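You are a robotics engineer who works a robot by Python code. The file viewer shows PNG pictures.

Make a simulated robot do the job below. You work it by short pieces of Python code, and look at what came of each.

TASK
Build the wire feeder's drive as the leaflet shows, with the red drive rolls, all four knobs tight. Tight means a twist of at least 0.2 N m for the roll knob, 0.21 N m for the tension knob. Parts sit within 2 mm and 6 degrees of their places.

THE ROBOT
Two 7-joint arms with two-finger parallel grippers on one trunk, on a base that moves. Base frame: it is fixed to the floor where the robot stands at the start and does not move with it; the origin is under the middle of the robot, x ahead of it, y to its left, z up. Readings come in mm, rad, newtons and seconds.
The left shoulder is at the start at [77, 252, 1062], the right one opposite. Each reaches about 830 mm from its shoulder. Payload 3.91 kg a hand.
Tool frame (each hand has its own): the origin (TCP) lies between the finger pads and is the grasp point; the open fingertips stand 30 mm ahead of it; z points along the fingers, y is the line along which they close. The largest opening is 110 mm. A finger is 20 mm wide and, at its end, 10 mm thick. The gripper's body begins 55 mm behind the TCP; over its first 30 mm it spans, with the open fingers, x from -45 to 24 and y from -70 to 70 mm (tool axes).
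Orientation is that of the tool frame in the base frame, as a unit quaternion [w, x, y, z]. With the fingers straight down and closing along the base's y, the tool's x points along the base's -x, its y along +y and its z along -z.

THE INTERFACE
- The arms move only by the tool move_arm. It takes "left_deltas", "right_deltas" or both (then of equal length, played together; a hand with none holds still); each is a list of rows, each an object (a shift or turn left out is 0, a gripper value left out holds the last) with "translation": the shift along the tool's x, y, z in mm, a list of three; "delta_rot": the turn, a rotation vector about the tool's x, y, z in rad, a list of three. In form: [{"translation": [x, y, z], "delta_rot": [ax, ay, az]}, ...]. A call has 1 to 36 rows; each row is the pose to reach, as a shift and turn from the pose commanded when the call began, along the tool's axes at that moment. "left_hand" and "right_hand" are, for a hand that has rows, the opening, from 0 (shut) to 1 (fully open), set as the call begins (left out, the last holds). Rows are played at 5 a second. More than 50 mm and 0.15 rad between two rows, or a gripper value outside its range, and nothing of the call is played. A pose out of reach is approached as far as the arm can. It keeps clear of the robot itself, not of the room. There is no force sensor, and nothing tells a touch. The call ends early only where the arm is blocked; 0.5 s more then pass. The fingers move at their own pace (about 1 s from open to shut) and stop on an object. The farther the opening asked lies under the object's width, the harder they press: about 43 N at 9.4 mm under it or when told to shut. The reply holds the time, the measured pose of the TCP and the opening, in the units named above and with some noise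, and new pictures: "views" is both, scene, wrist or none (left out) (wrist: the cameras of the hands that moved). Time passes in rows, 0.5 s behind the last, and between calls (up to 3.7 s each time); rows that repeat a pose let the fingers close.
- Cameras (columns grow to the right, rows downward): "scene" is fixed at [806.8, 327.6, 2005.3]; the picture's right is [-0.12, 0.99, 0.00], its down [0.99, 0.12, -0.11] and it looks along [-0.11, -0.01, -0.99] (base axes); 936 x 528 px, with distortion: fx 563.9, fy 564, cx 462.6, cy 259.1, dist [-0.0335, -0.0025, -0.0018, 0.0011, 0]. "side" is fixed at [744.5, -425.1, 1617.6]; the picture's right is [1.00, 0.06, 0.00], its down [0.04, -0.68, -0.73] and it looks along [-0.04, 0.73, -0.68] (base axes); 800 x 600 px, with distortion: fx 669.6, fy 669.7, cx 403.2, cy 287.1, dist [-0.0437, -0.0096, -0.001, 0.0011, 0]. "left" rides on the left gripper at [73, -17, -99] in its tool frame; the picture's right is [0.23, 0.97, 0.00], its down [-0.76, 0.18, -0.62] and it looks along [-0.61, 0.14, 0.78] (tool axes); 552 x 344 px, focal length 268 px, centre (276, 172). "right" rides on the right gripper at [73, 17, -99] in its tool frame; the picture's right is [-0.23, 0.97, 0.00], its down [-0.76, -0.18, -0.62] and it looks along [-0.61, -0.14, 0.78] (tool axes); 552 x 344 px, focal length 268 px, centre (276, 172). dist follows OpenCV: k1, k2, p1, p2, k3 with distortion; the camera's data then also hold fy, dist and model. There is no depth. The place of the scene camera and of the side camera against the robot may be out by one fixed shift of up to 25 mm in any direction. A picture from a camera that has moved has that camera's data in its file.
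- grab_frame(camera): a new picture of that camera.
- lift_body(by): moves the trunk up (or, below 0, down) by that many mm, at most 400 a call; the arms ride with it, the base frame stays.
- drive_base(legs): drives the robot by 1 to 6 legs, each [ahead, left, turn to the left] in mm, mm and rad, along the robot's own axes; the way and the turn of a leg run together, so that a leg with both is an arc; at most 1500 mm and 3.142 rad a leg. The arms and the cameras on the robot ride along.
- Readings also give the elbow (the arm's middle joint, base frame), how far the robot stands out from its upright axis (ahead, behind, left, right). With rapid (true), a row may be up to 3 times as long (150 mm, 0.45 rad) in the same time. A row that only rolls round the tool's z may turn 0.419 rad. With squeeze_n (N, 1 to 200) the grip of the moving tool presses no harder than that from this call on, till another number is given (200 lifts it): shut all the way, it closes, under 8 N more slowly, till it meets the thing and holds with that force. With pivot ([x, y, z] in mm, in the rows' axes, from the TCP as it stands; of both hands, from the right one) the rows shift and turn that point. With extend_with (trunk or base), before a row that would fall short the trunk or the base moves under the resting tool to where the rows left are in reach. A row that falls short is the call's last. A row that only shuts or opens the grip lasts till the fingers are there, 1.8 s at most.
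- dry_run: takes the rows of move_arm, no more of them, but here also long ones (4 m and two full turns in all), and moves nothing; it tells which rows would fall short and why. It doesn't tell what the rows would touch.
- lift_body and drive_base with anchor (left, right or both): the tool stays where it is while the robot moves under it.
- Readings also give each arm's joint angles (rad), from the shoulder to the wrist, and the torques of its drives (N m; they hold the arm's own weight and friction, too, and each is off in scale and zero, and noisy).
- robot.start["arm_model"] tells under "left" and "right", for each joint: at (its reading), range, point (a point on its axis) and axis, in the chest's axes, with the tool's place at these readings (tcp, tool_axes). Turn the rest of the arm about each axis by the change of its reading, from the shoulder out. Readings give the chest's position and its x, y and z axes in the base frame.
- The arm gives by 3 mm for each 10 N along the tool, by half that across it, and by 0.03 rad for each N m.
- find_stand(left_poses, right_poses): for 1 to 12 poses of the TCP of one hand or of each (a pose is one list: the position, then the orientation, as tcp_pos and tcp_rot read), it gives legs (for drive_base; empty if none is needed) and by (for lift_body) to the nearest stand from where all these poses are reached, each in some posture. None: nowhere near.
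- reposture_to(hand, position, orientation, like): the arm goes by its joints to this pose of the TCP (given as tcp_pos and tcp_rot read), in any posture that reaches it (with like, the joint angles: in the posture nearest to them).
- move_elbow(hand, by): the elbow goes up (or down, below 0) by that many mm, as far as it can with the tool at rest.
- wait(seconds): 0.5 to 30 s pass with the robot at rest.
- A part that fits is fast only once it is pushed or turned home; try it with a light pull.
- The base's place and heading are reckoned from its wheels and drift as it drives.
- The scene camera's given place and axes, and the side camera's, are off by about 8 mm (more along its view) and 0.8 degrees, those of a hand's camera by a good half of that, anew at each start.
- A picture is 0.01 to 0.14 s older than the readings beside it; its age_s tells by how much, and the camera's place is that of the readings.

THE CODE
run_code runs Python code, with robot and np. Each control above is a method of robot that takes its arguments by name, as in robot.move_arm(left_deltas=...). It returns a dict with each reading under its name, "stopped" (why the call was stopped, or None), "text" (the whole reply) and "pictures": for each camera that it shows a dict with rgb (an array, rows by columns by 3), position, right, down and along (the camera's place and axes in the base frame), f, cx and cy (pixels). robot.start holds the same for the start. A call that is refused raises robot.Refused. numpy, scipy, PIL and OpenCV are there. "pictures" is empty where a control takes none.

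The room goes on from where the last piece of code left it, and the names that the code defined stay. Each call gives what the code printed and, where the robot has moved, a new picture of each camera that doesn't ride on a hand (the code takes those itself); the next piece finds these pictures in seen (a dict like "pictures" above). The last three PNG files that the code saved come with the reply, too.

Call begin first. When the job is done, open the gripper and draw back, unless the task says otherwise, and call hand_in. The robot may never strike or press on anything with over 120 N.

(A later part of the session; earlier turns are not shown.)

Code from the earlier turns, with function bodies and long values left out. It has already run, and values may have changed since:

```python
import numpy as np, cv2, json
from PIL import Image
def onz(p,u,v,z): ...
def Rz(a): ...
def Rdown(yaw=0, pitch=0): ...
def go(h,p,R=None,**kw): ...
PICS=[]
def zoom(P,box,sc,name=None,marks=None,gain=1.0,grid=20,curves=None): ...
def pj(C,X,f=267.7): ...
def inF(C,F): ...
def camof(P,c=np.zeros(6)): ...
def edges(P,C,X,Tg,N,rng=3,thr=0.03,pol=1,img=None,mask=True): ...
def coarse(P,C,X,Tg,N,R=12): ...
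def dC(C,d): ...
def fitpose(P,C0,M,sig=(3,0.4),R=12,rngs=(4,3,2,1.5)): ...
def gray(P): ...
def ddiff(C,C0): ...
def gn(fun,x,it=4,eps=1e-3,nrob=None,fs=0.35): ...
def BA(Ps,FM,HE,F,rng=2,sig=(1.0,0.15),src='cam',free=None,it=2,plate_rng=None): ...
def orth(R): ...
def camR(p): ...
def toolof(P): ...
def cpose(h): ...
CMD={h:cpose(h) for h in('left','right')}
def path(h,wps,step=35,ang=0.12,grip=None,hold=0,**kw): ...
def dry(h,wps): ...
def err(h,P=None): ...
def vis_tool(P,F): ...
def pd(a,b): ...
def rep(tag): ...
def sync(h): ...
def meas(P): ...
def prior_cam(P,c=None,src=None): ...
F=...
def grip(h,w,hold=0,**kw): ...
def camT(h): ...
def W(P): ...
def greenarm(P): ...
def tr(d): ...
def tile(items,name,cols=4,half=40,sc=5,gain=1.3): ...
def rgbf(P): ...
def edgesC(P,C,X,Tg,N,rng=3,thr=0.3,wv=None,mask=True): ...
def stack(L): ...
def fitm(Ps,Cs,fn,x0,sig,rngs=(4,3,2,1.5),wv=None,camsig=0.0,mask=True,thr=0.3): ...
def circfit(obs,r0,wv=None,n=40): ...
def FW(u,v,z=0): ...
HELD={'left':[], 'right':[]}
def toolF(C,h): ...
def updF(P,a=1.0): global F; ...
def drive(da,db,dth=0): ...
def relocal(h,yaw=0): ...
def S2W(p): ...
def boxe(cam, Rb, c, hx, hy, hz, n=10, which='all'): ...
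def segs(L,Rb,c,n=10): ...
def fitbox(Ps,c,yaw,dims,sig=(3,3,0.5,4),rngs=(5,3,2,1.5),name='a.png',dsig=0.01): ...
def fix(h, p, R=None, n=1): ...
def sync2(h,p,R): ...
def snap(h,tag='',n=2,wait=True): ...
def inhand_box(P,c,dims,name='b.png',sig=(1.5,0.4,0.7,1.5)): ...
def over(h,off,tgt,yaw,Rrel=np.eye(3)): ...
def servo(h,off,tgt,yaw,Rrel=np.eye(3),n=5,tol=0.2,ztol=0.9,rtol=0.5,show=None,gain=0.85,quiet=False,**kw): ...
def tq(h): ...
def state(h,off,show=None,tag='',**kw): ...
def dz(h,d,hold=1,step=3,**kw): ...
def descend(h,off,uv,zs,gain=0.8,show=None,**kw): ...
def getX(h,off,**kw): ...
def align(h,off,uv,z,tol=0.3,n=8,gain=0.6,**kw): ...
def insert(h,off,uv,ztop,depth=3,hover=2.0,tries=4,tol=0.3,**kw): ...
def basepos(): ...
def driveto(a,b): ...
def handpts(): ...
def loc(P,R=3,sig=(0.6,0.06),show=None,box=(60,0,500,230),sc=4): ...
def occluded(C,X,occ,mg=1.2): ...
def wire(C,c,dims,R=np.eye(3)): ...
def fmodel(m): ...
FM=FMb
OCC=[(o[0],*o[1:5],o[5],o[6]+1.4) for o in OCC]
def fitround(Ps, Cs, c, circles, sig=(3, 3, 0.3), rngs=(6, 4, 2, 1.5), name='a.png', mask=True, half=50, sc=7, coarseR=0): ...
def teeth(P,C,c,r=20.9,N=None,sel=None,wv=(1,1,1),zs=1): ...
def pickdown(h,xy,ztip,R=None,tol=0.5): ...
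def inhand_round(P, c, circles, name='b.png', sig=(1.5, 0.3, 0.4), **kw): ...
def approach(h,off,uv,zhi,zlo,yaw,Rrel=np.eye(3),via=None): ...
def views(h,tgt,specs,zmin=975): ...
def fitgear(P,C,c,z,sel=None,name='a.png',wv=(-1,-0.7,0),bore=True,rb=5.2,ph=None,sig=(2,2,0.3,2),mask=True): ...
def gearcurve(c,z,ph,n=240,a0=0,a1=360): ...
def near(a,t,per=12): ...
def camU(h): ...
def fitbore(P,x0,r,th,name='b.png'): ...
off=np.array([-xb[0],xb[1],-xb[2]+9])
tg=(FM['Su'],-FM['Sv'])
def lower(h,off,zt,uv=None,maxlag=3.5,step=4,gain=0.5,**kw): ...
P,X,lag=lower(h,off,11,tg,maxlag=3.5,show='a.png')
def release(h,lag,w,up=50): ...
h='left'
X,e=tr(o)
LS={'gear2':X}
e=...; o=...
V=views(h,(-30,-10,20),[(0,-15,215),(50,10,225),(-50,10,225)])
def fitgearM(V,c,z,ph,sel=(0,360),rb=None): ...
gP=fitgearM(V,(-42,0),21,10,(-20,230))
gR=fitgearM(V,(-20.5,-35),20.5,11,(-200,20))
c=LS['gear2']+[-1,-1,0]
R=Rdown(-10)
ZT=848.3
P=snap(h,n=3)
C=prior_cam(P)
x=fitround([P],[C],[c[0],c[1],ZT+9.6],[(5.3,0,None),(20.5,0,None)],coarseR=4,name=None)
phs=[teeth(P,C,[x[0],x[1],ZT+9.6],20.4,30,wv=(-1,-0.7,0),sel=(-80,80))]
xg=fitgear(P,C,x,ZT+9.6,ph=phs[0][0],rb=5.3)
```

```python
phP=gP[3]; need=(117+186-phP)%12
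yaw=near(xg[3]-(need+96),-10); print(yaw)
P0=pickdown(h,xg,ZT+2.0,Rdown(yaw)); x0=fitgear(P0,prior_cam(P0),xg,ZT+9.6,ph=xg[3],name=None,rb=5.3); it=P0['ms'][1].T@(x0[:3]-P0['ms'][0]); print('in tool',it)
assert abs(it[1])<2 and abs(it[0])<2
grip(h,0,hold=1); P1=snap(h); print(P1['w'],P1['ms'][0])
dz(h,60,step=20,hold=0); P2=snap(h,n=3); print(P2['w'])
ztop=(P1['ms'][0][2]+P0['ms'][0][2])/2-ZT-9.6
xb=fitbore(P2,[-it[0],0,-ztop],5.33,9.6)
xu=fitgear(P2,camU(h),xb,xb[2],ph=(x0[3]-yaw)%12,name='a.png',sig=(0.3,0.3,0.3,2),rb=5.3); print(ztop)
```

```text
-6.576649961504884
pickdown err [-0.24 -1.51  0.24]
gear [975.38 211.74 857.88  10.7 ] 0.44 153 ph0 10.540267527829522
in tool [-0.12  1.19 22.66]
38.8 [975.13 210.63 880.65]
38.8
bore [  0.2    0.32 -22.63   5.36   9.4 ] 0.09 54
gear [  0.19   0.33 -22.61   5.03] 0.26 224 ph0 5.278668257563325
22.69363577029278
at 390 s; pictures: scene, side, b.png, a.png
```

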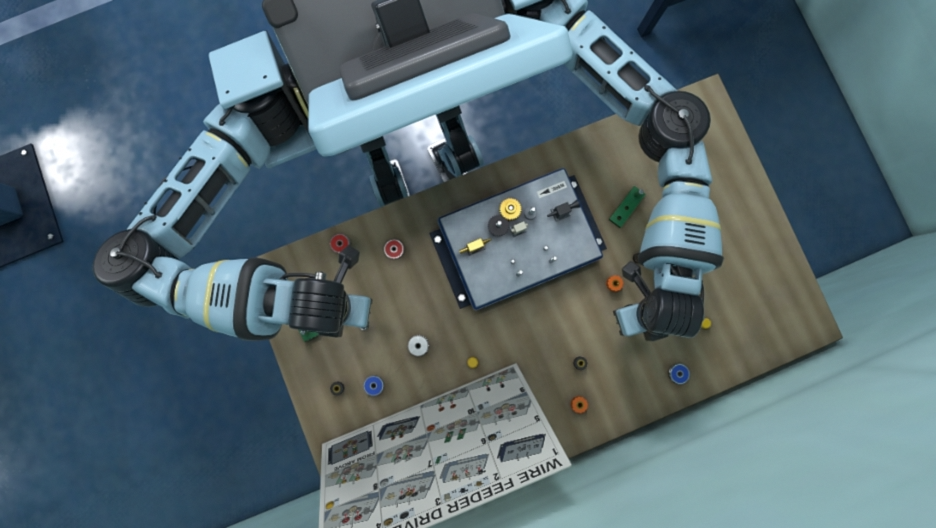

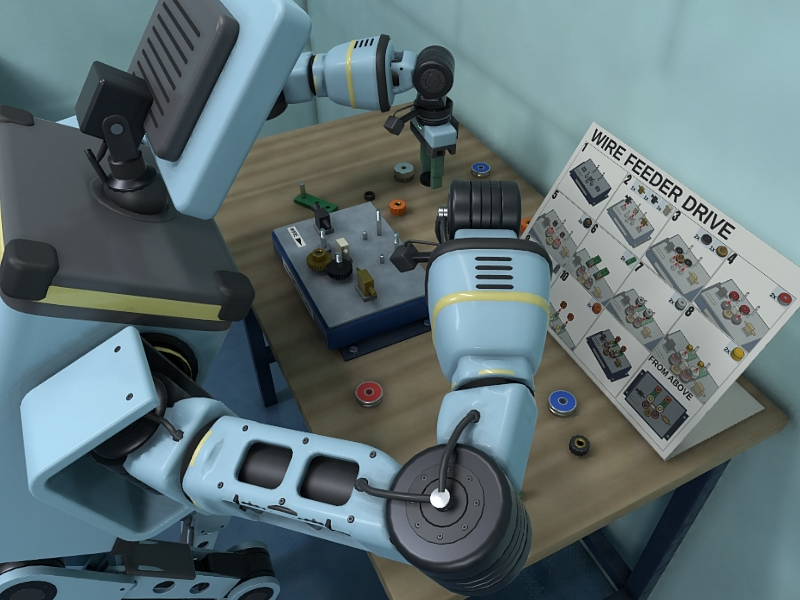

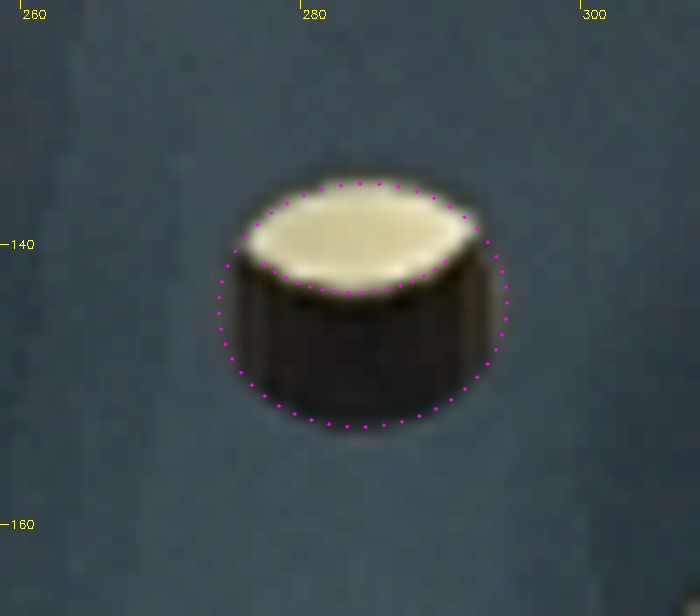

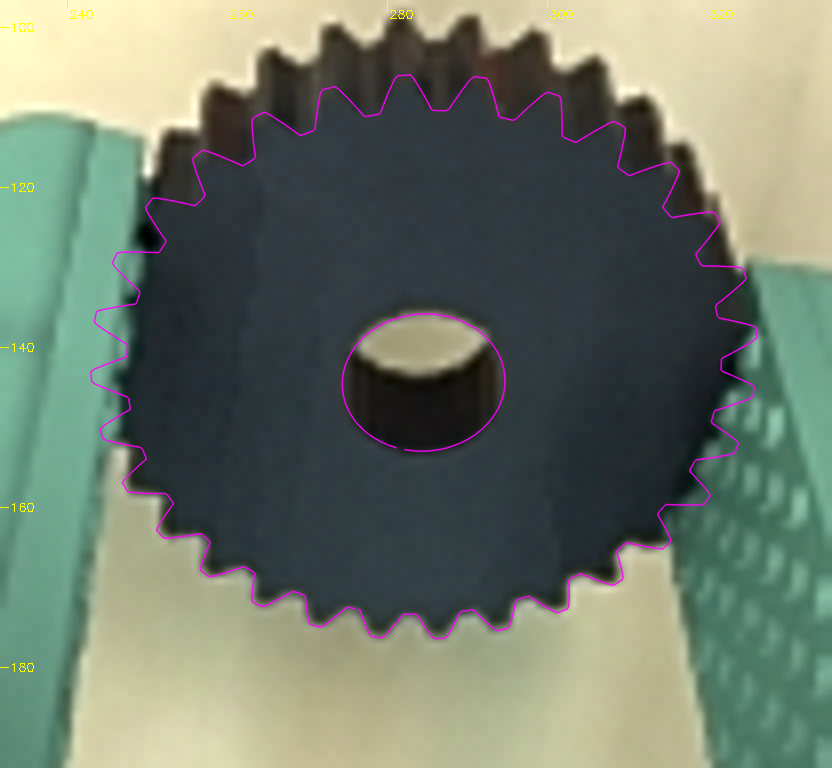

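```python
off=np.array([-xb[0],xb[1],-xb[2]+9.6]); print(off)
HELD[h]=[('tcyl',off[0],0,21.9,off[2]-9.6,off[2])]
tg=(FM['Su'],FM['Sv'])
yawp=near(need-xu[3],-96); print(yawp)
approach(h,off,tg,85,60,yawp)
ok,P,X=insert(h,off,tg,FM['zS'],depth=4,hover=2.5,tol=0.4); print(ok)
if ok: P,X,lag=lower(h,off,11,tg,maxlag=3.0,show='a.png')
```

```text
[-0.2   0.32 32.23]
-95.91633252046117
  servo 0 err [ 2.09  0.25 -0.47] rot [-0.06  0.    0.1 ] (0.33, 130)
  servo 1 err [ 0.75 -0.29 -0.18] rot [-0.08 -0.08  0.12] (0.25, 129)
  aligned 6 [-20.64  35.01  52.49] err [ 0.1  -0.04 -0.71] (0.29, 105)
  try 0 [-21.12  35.11  44.85] lag -0.43 tq [13.78 -1.05  7.56 -1.11  0.04  0.   -0.22]
True
  z [-20.88  35.15  41.01] lag 0.2 tq [13.7  -0.35  7.89 -0.55  0.01  0.1  -0.05] w 38.8 (0.24, 90)
  z [-20.72  35.2   37.33] lag 0.5 tq [13.76 -0.37  7.81 -0.75  0.    0.03 -0.09] w 38.8 (0.26, 93)
  z [-20.71  35.2   33.52] lag 0.7 tq [14.04 -0.29  7.73 -0.44 -0.02  0.   -0.07] w 38.8 (0.26, 89)
  z [-20.92  34.66  30.25] lag 1.4 tq [13.75 -0.18  7.73 -0.3   0.17  0.07 -0.1 ] w 38.8 (0.28, 86)
  z [-20.42  35.11  25.1 ] lag 0.2 tq [14.86 -0.89  8.13 -0.66  0.07 -0.08 -0.11] w 38.8 (0.27, 85)
  z [-20.65  34.97  21.64] lag 0.8 tq [13.73  0.12  7.5   0.4   0.43 -0.31 -0.07] w 38.8 (0.3, 86)
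  z [-20.83  34.75  18.02] lag 1.2 tq [13.1  -0.53  6.59  0.1   0.34 -0.32 -0.03] w 38.8 (0.27, 85)
  z [-20.84  34.74  13.07] lag 0.2 tq [13.39  0.06  7.28  0.28  0.55 -0.34 -0.08] w 38.8 (0.28, 88)
  z [-20.86  34.75  10.99] lag 1.0 tq [13.33 -0.18  7.01  0.91  0.49 -0.25 -0.09] w 38.8 (0.29, 87)
  z [-20.85  34.78  10.92] lag 2.4 tq [12.47 -0.15  6.16 -0.22  0.5  -0.58 -0.13] w 38.8 (0.28, 86)
  z [-20.85  34.76  10.89] lag 3.9 tq [11.45  0.01  4.79 -0.01  0.46 -0.7  -0.06] w 38.8 (0.32, 88)
at 408 s; pictures: scene, side, a.png
```

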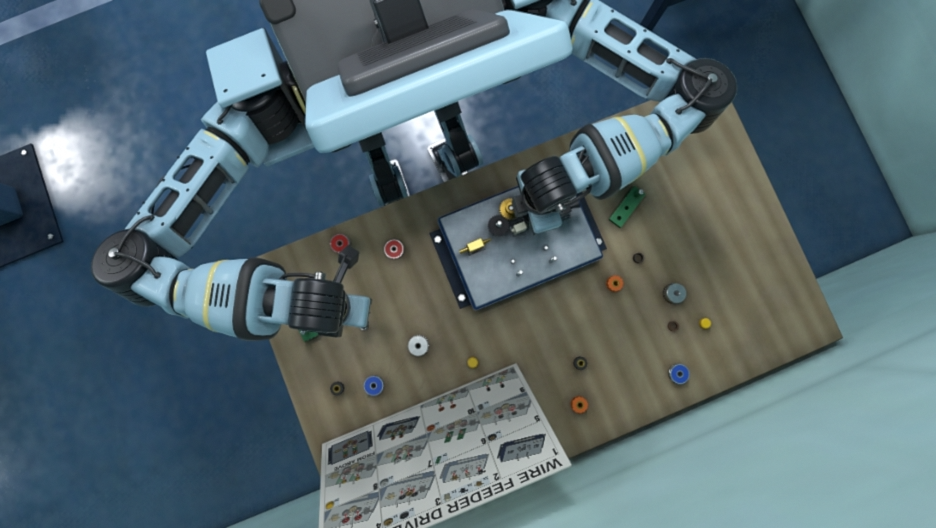

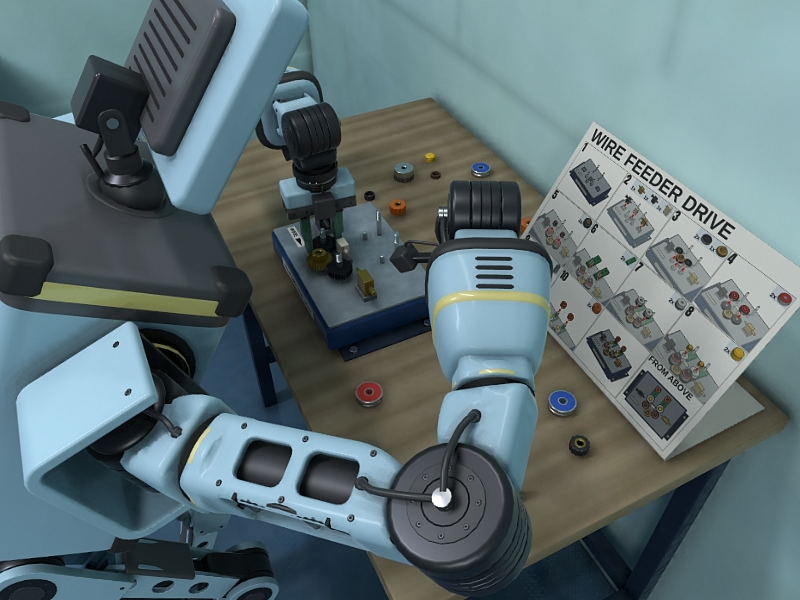

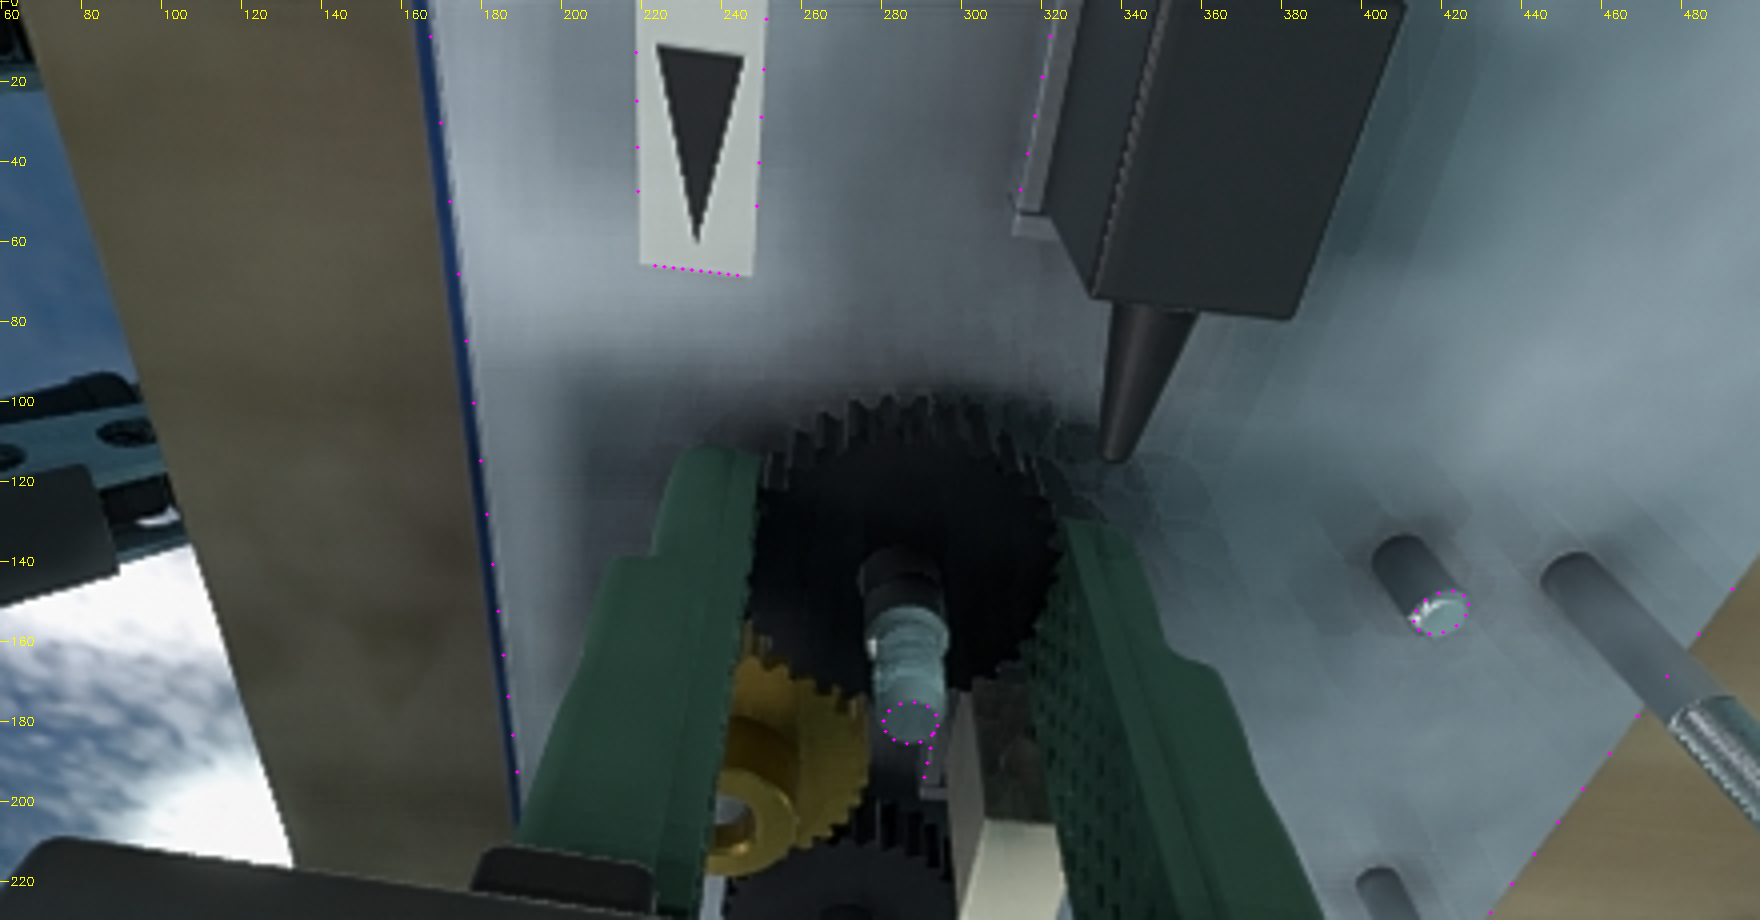

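```python
release(h,lag,46); OCC.append(('cyl',*tg,21.9,10,20.5))
dz(h,30,step=30,hold=0); go(h,[800,360,1030],Rdown(-30))
driveto(268,0); grip('right',110)
h='right'; P=relocal(h); 
gP=fitgearM([P],(-42,0),21,10,(-20,230)); gL=fitgearM([P],(-20.5,35),21,5,(-20,200)); zoom(P,(200,30,360,140),8,'b.png',gain=1.4)
RED=[(17.8,0,(1,-1,-1)),(6.9,0,(-1,1,1))]
c=S2W([669.7,-166.2,ZT+13.7]); R=Rdown(-30)
path(h,[([c[0],c[1],1010],R),([c[0],c[1],950],R)],grip=60/110); fix(h,[c[0],c[1],920],R)
P=snap(h); x=fitround([P],[prior_cam(P)],c,RED,coarseR=5)
```

```text
base [269.39   1.79] 0.501
fit (array([ 0.55, -0.93, -0.93, -0.21, -0.19, -0.01]), 0.28, 168)
F [735.32  75.62 901.72  -0.52] change [ 0.72 -0.14 -0.58  0.08] (array([ 0.01, -0.1 ,  0.02, -0.13, -0.08, -0.07]), 0.29, 167)
[-41.98  -0.31  21.5   10.01] 0.27 248
[-20.62  35.16  19.56   5.23] 0.27 188
round [ 667.26 -168.02  862.09] 0.11 75
at 425 s; pictures: scene, side, b.png, a.png
```

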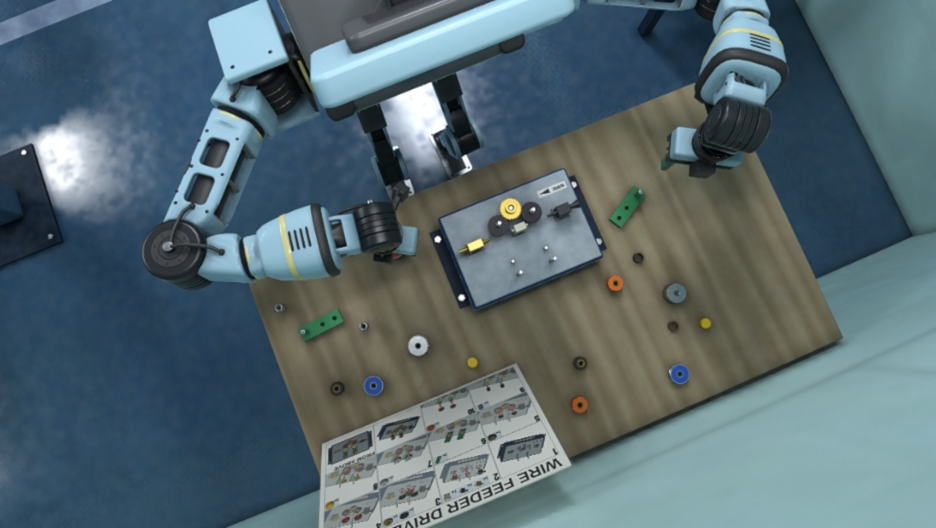

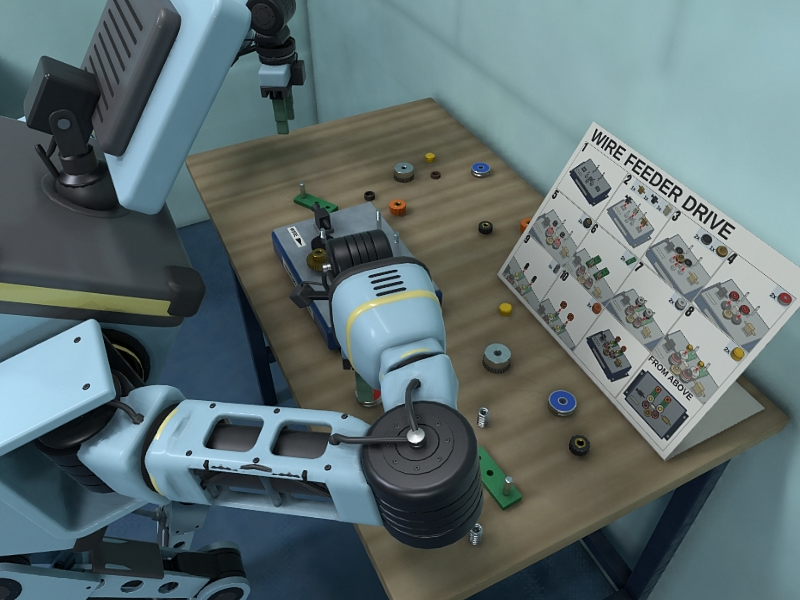

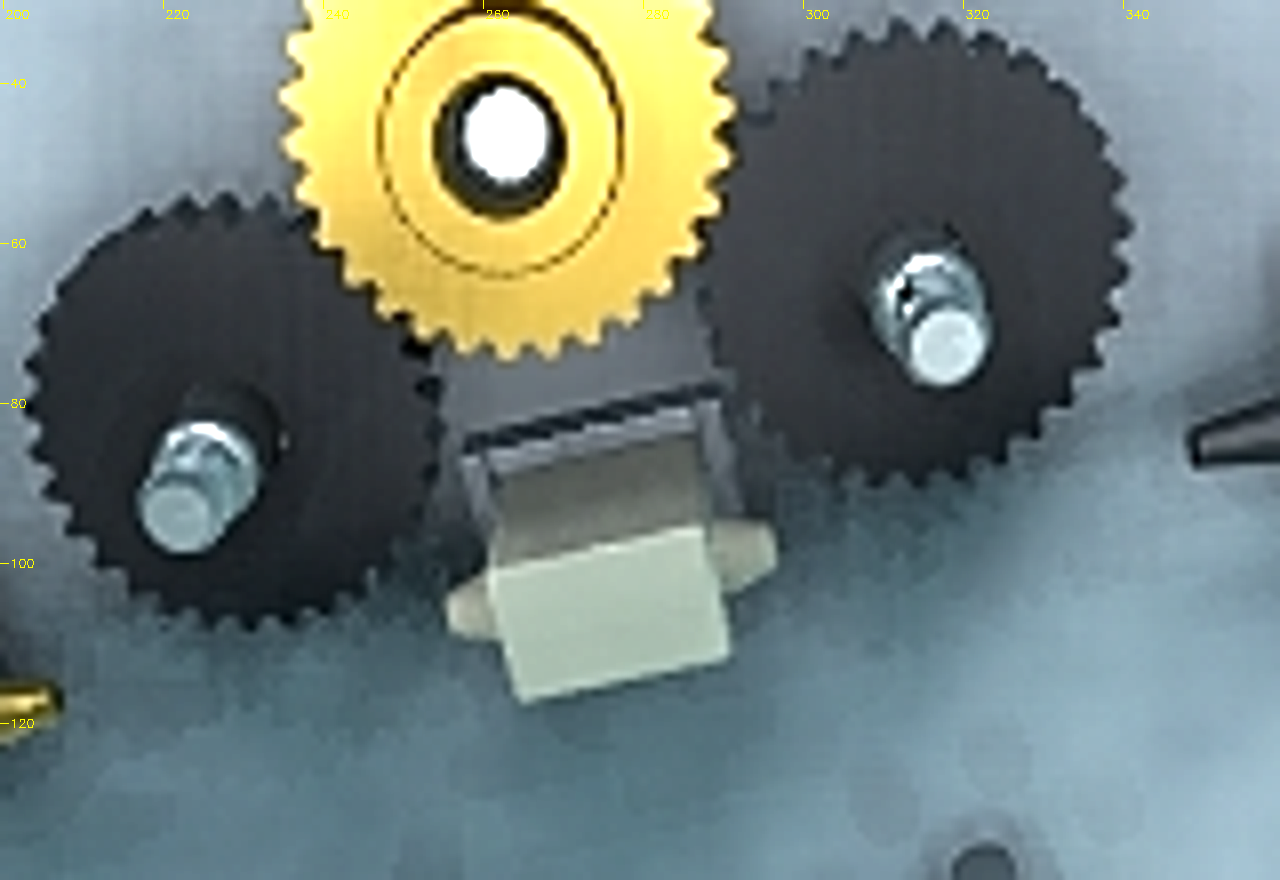

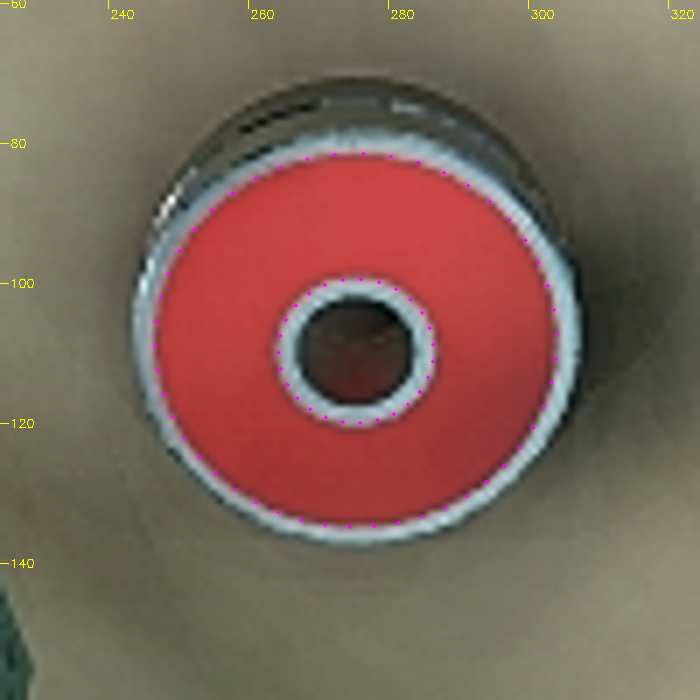

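```python
F[2]=902.3
def pickround(h,x,H,circles,ztip,lift=60,squeeze=200,hcirc=None,sig=(1.5,0.3,0.4)):
    P0=pickdown(h,x,ZT+ztip); x0=fitround([P0],[prior_cam(P0)],[x[0],x[1],ZT+H],circles,rngs=(3,2,1.5),name=None); it=P0['ms'][1].T@(x0-P0['ms'][0]); print('in tool',it)
    if abs(it[1])>1.2 or abs(it[0])>1.2:
        d=P0['ms'][1]@[it[0],it[1],0]; go(h,CMD[h][0]+[d[0],d[1],0],hold=1); P0=snap(h); x0=fitround([P0],[prior_cam(P0)],x0,circles,rngs=(3,2,1.5),name=None); it=P0['ms'][1].T@(x0-P0['ms'][0]); print('in tool',it)
    assert abs(it[1])<2 and abs(it[0])<2
    grip(h,0,hold=2,squeeze_n=squeeze); P1=snap(h); print('w',P1['w'],P1['ms'][0])
    dz(h,lift,step=20,hold=0); P2=snap(h,n=3); print('w',P2['w'])
    ztop=(P1['ms'][0][2]+P0['ms'][0][2])/2-ZT-H
    xh=inhand_round(P2,[it[0],0,ztop],hcirc or circles,rngs=(3,2,1.5,1.2),sig=sig); print('ztop',ztop)
    return xh,P2
xh,P2=pickround(h,x,13.7,RED,2.5)
off=xh+[0,0,13.7]; HELD[h]=[('tcyl',off[0],0,20,xh[2],off[2])]
tg=(FM['Su'],FM['Sv'])
approach(h,off,tg,85,60,-96)
ok,P,X=insert(h,off,tg,FM['zS'],depth=4,hover=2.5,tol=0.4); print(ok)
if ok: P,X,lag=lower(h,off,20.5,tg,maxlag=3.0,show='a.png')
```

```text
pickdown err [-0.01  1.93  0.73]
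round [ 668.01 -167.74  862.41] 0.16 75
in tool [-1.4  -1.02 19.13]
round [ 668.17 -167.69  862.65] 0.12 75
in tool [-0.13 -0.14 18.93]
w 37.7 [ 668.17 -167.86  882.61]
w 37.7
round [ 0.56 -0.12 19.46] 0.19 69
ztop 20.096312446440425
  servo 0 err [0.13 0.26 1.21] rot [ 0.23 -0.2  -0.09] (0.29, 109)
  servo 1 err [0.1  0.23 0.59] rot [-0.26  0.02 -0.1 ] (0.35, 108)
  aligned 1 [-20.45  34.98  50.95] err [-0.09 -0.02  0.83] (0.37, 90)
  try 0 [-19.95  35.66  44.88] lag -0.41 tq [26.8   3.3   9.17 -2.57 -0.19 -0.24  0.03]
True
  z [-20.31  34.64  40.85] lag -0.0 tq [25.42  2.26  9.03 -3.13 -0.12 -0.17 -0.06] w 37.7 (0.37, 80)
  z [-20.72  34.06  36.23] lag -0.6 tq [25.97  2.81  9.51 -3.02 -0.11 -0.16  0.01] w 37.7 (0.32, 82)
  z [-20.5   34.16  33.31] lag 0.4 tq [25.59  2.12  9.3  -2.57 -0.16 -0.07 -0.04] w 37.7 (0.32, 81)
  z [-20.84  35.04  28.13] lag -0.7 tq [26.13  2.82  9.48 -2.67 -0.12 -0.23  0.03] w 37.7 (0.32, 87)
  z [-20.68  35.02  24.58] lag -0.3 tq [26.03  2.29  9.64 -2.38 -0.14 -0.24 -0.03] w 37.7 (0.38, 87)
  z [-20.28  35.15  21.23] lag 0.4 tq [24.6   2.39  8.39 -2.36 -0.1  -0.38  0.01] w 37.7 (0.35, 84)
  z [-20.31  35.15  21.26] lag 1.9 tq [22.87  1.87  7.45 -2.02 -0.05 -0.29 -0.06] w 37.7 (0.36, 86)
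  z [-20.29  35.18  21.22] lag 3.4 tq [20.44  0.86  6.13 -2.05 -0.26 -1.11 -0.04] w 37.7 (0.34, 87)
at 445 s; pictures: scene, side, b.png, a.png
```

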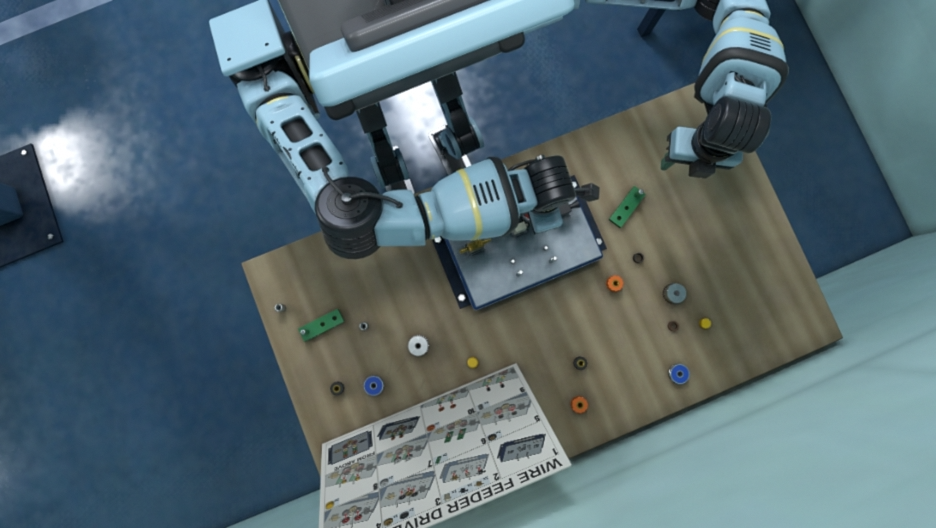

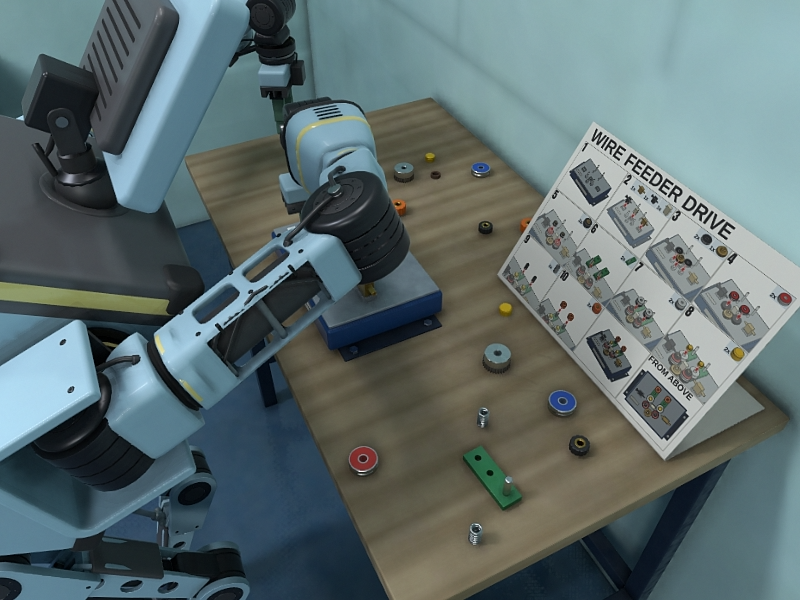

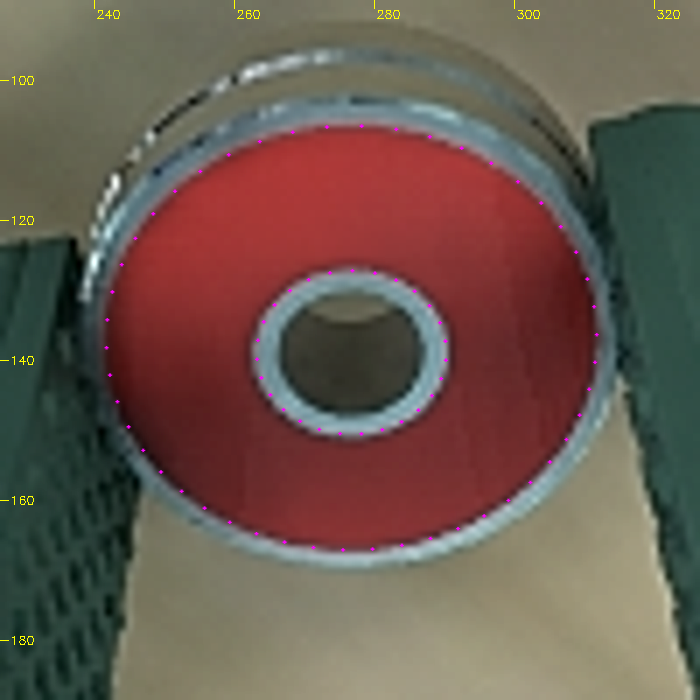

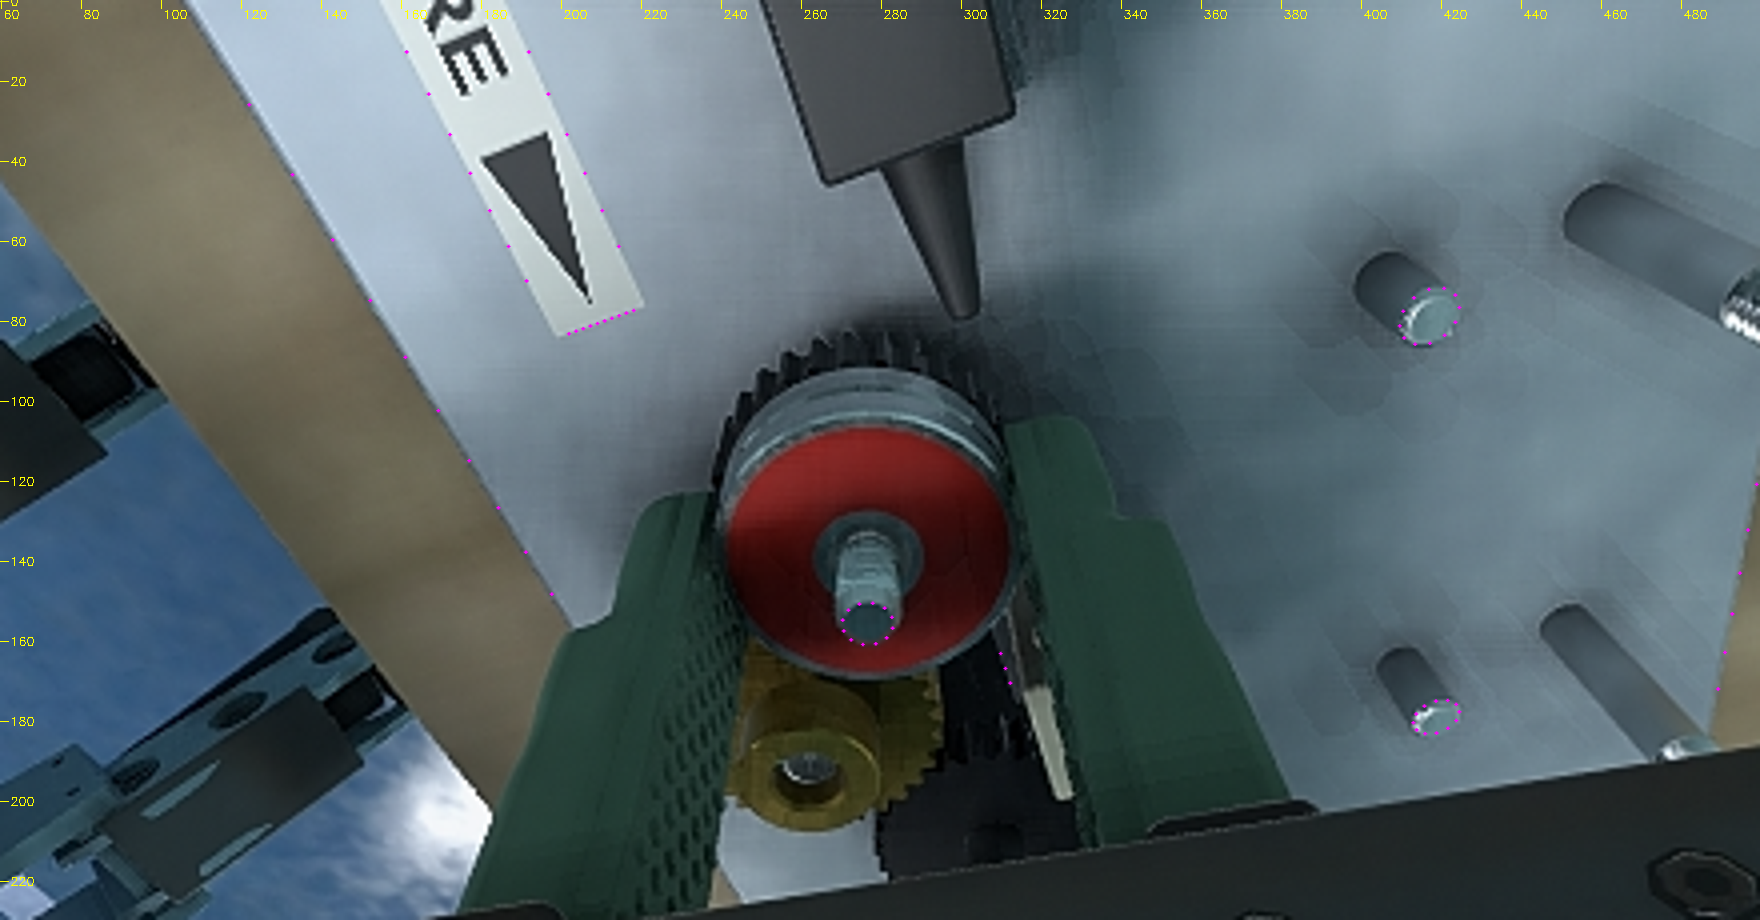

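```python
release(h,lag,46,45); OCC.append(('cyl',*tg,20,20,34.3))
c=S2W([615.6,-264.4,ZT+13.7]); R=Rdown(-30)
wp=[(CMD[h][0]*[1,1,0]+[0,0,1020],None),([c[0]+40,c[1]+20,1000],R),([c[0],c[1],950],R),([c[0],c[1],920],R)]
t=dry(h,wp+[([c[0],c[1],880],R)]); print(t); assert 'every' in t
path(h,wp[:1]); path(h,wp[1:3],grip=60/110); fix(h,[c[0],c[1],920],R)
P=snap(h); x=fitround([P],[prior_cam(P)],c,RED,coarseR=5,name=None)
xh,P2=pickround(h,x,13.7,RED,2.5)
off=xh+[0,0,13.7]; HELD[h]=[('tcyl',off[0],0,20,xh[2],off[2])]
tg=(FM['Su'],-FM['Sv'])
approach(h,off,tg,85,60,-85)
ok,P,X=insert(h,off,tg,FM['zS'],depth=4,hover=2.5,tol=0.4); print(ok)
if ok: P,X,lag=lower(h,off,20.5,tg,maxlag=3.0,show='a.png')
```

```text
every row is in reach
round [ 613.79 -266.48  862.23] 0.14 75
pickdown err [1.22 0.02 0.57]
round [ 614.76 -265.96  862.53] 0.22 75
in tool [ 0.51  0.21 18.85]
w 38.0 [ 615.07 -266.49  881.42]
w 38.0
round [ 0.7  -0.1  18.75] 0.18 70
ztop 19.396727843421605
  servo 0 err [0.09 0.8  0.11] rot [0.13 0.02 0.12] (0.35, 65)
  servo 1 err [-0.58 -1.27  0.54] rot [ 0.21 -0.01  0.07] (0.33, 67)
  aligned 8 [-20.56 -35.46  50.74] err [0.02 0.5  1.04] (0.3, 69)
  try 0 [-19.95 -34.41  45.24] lag -0.04 tq [26.1   1.7   9.7  -3.08 -0.13 -0.21 -0.02]
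True
  z [-20.37 -35.79  41.32] lag 0.1 tq [26.45  1.97  9.82 -2.14 -0.07 -0.17  0.  ] w 38.0 (0.31, 66)
  z [-19.76 -34.86  36.67] lag -0.6 tq [26.53  1.43  9.82 -2.4  -0.16 -0.24 -0.03] w 38.0 (0.31, 59)
  z [-20.49 -34.58  33.33] lag 0.1 tq [26.11  1.22 10.29 -2.66 -0.08 -0.14 -0.01] w 38.0 (0.4, 64)
  z [-20.57 -34.47  30.54] lag 1.3 tq [25.99  1.21 10.01 -2.85 -0.26 -0.92 -0.02] w 38.0 (0.38, 62)
  z [-20.51 -34.63  27.33] lag 2.1 tq [25.73  0.97 10.37 -2.8  -0.28 -0.93 -0.04] w 38.0 (0.39, 65)
  z [-20.26 -34.83  23.34] lag 2.1 tq [25.92  1.55  9.64 -3.11 -0.73 -0.9  -0.07] w 38.0 (0.38, 64)
  z [-20.15 -35.02  21.44] lag 1.9 tq [26.52  1.81  9.13 -3.56 -0.67 -0.35 -0.05] w 38.0 (0.4, 67)
  z [-20.13 -35.06  21.38] lag 3.4 tq [24.13  0.98  7.76 -2.45 -0.24 -0.32  0.01] w 38.0 (0.44, 67)
at 474 s; pictures: scene, side, b.png, a.png
```

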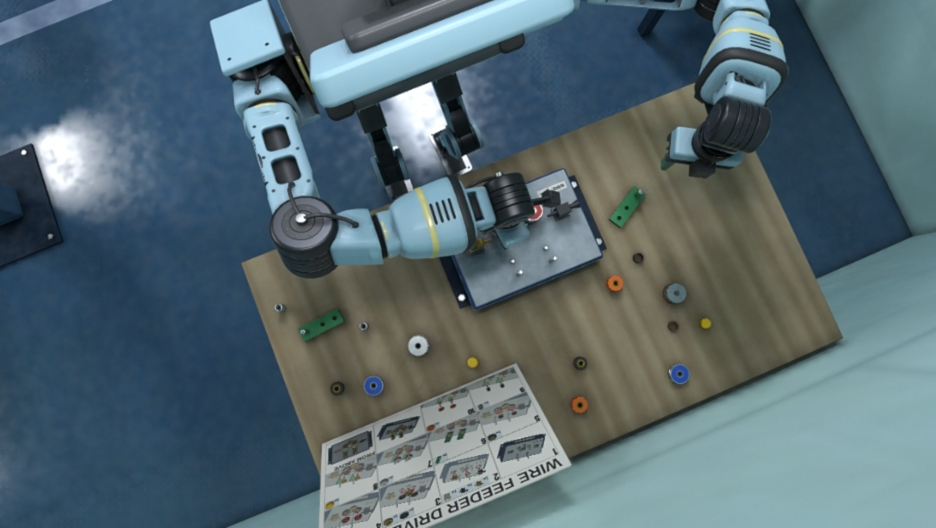

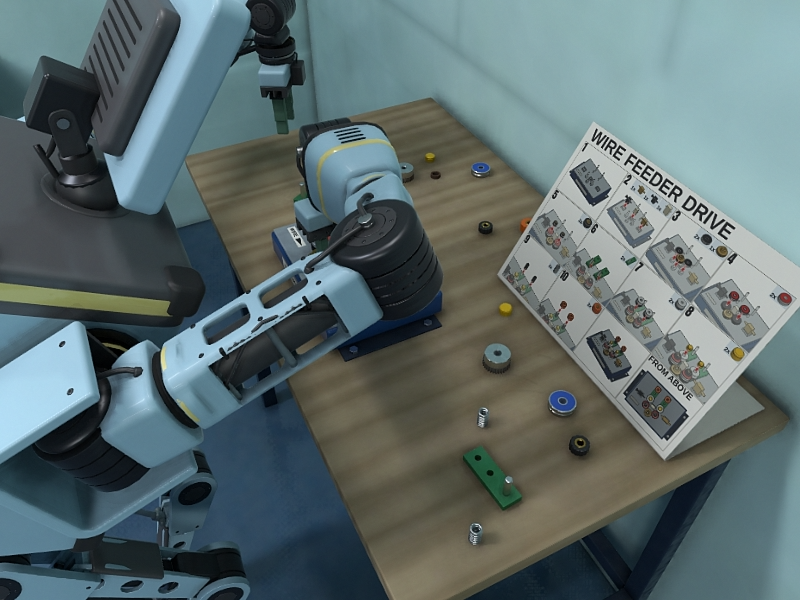

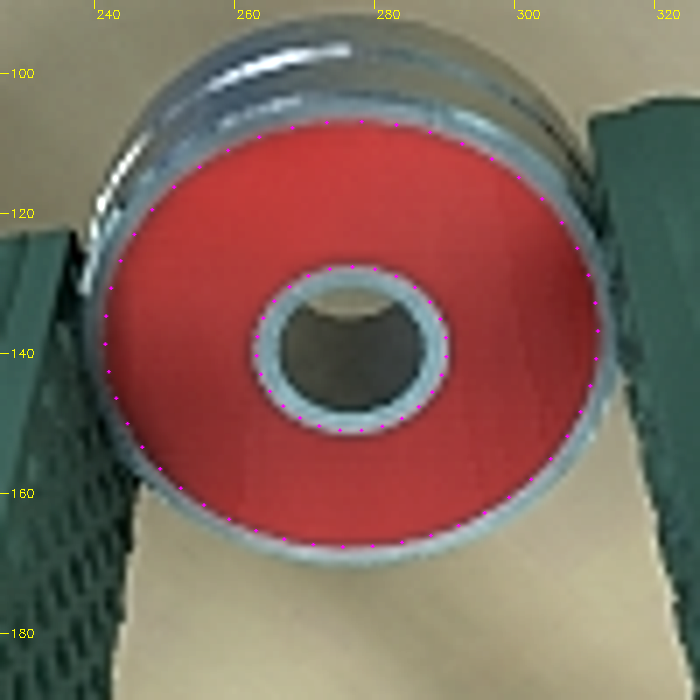

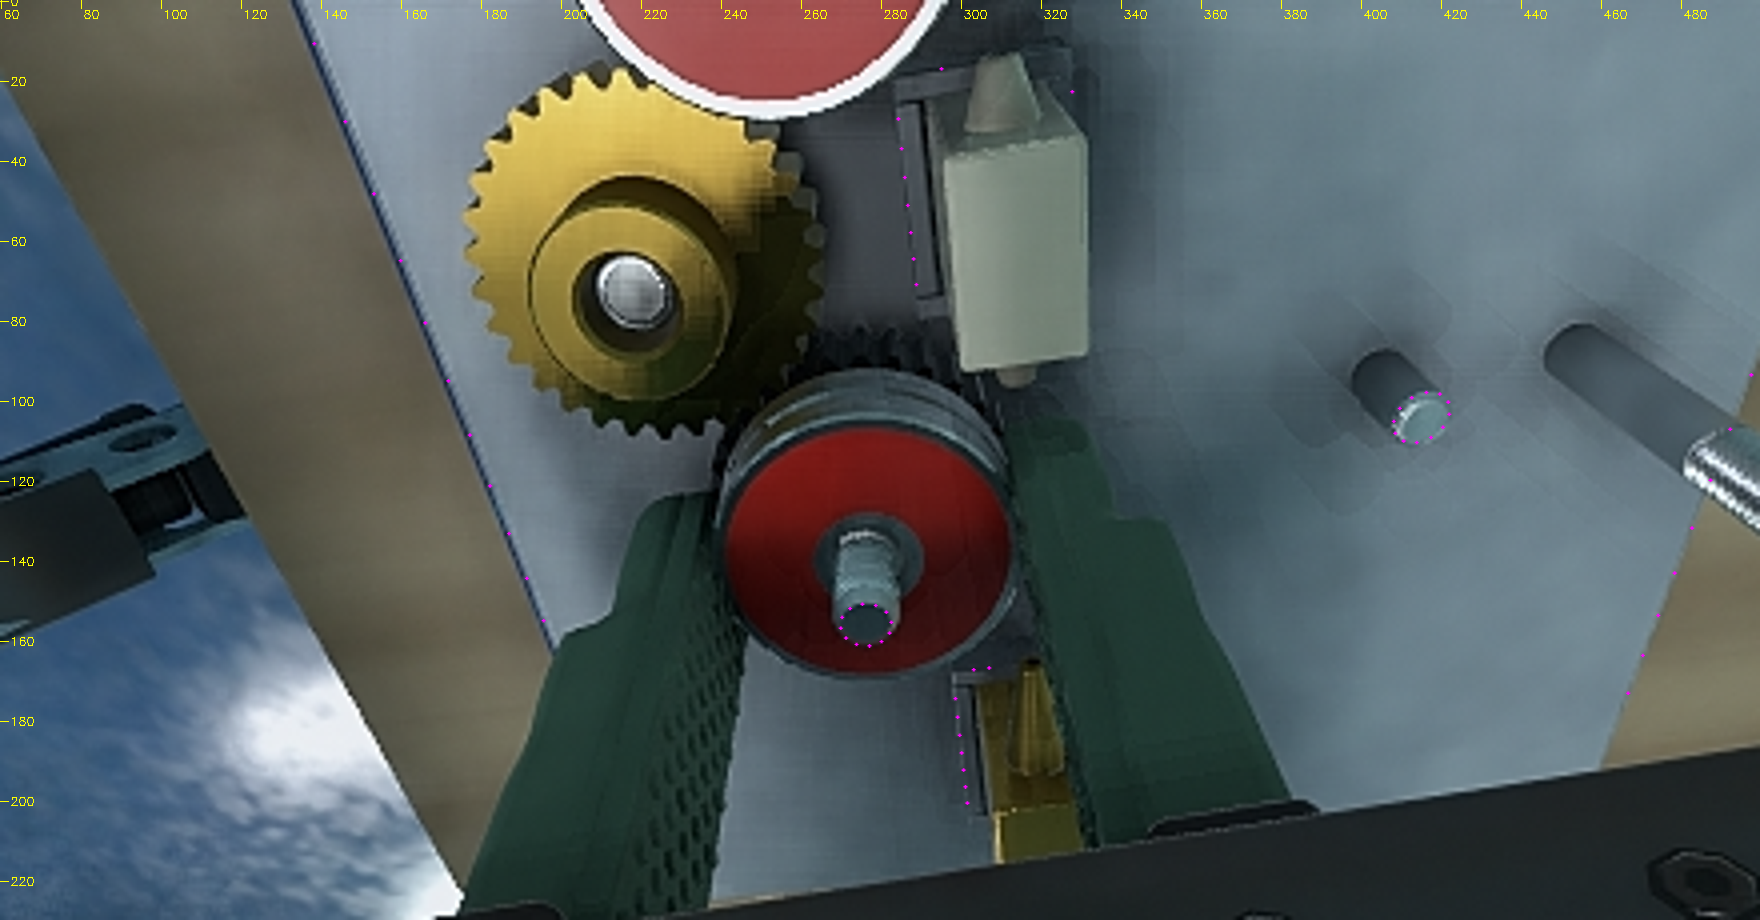

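```python
release(h,lag,46,45); OCC.append(('cyl',*tg,20,20,34.3)); dz(h,20,step=20,hold=0)
p=FW(*tg,80)
print(dry(h,[(p+[0,0,40],Rdown(-30)),(p,Rdown(60)),(p,Rdown(-40)),(p,Rdown(-140)),(p,Rdown(-240))]))
c=S2W([886.5,-376.5,ZT+15.3]); R=Rdown(0)
wp=[([c[0]-60,c[1]+60,1010],R),([c[0],c[1],950],R),([c[0],c[1],920],R)]
t=dry(h,wp+[([c[0],c[1],884],R)]); print(t); assert 'every' in t
path(h,wp[:2],grip=44/110); fix(h,[c[0],c[1],920],R)
KN=[(7.6,0,(1,1,-1))]
P=snap(h); x=fitround([P],[prior_cam(P)],c,KN,coarseR=5,half=32,sc=12)
```

```text
every row is in reach
every row is in reach
round [ 884.45 -378.54  863.63] 0.12 30
at 483 s; pictures: scene, side, a.png
```

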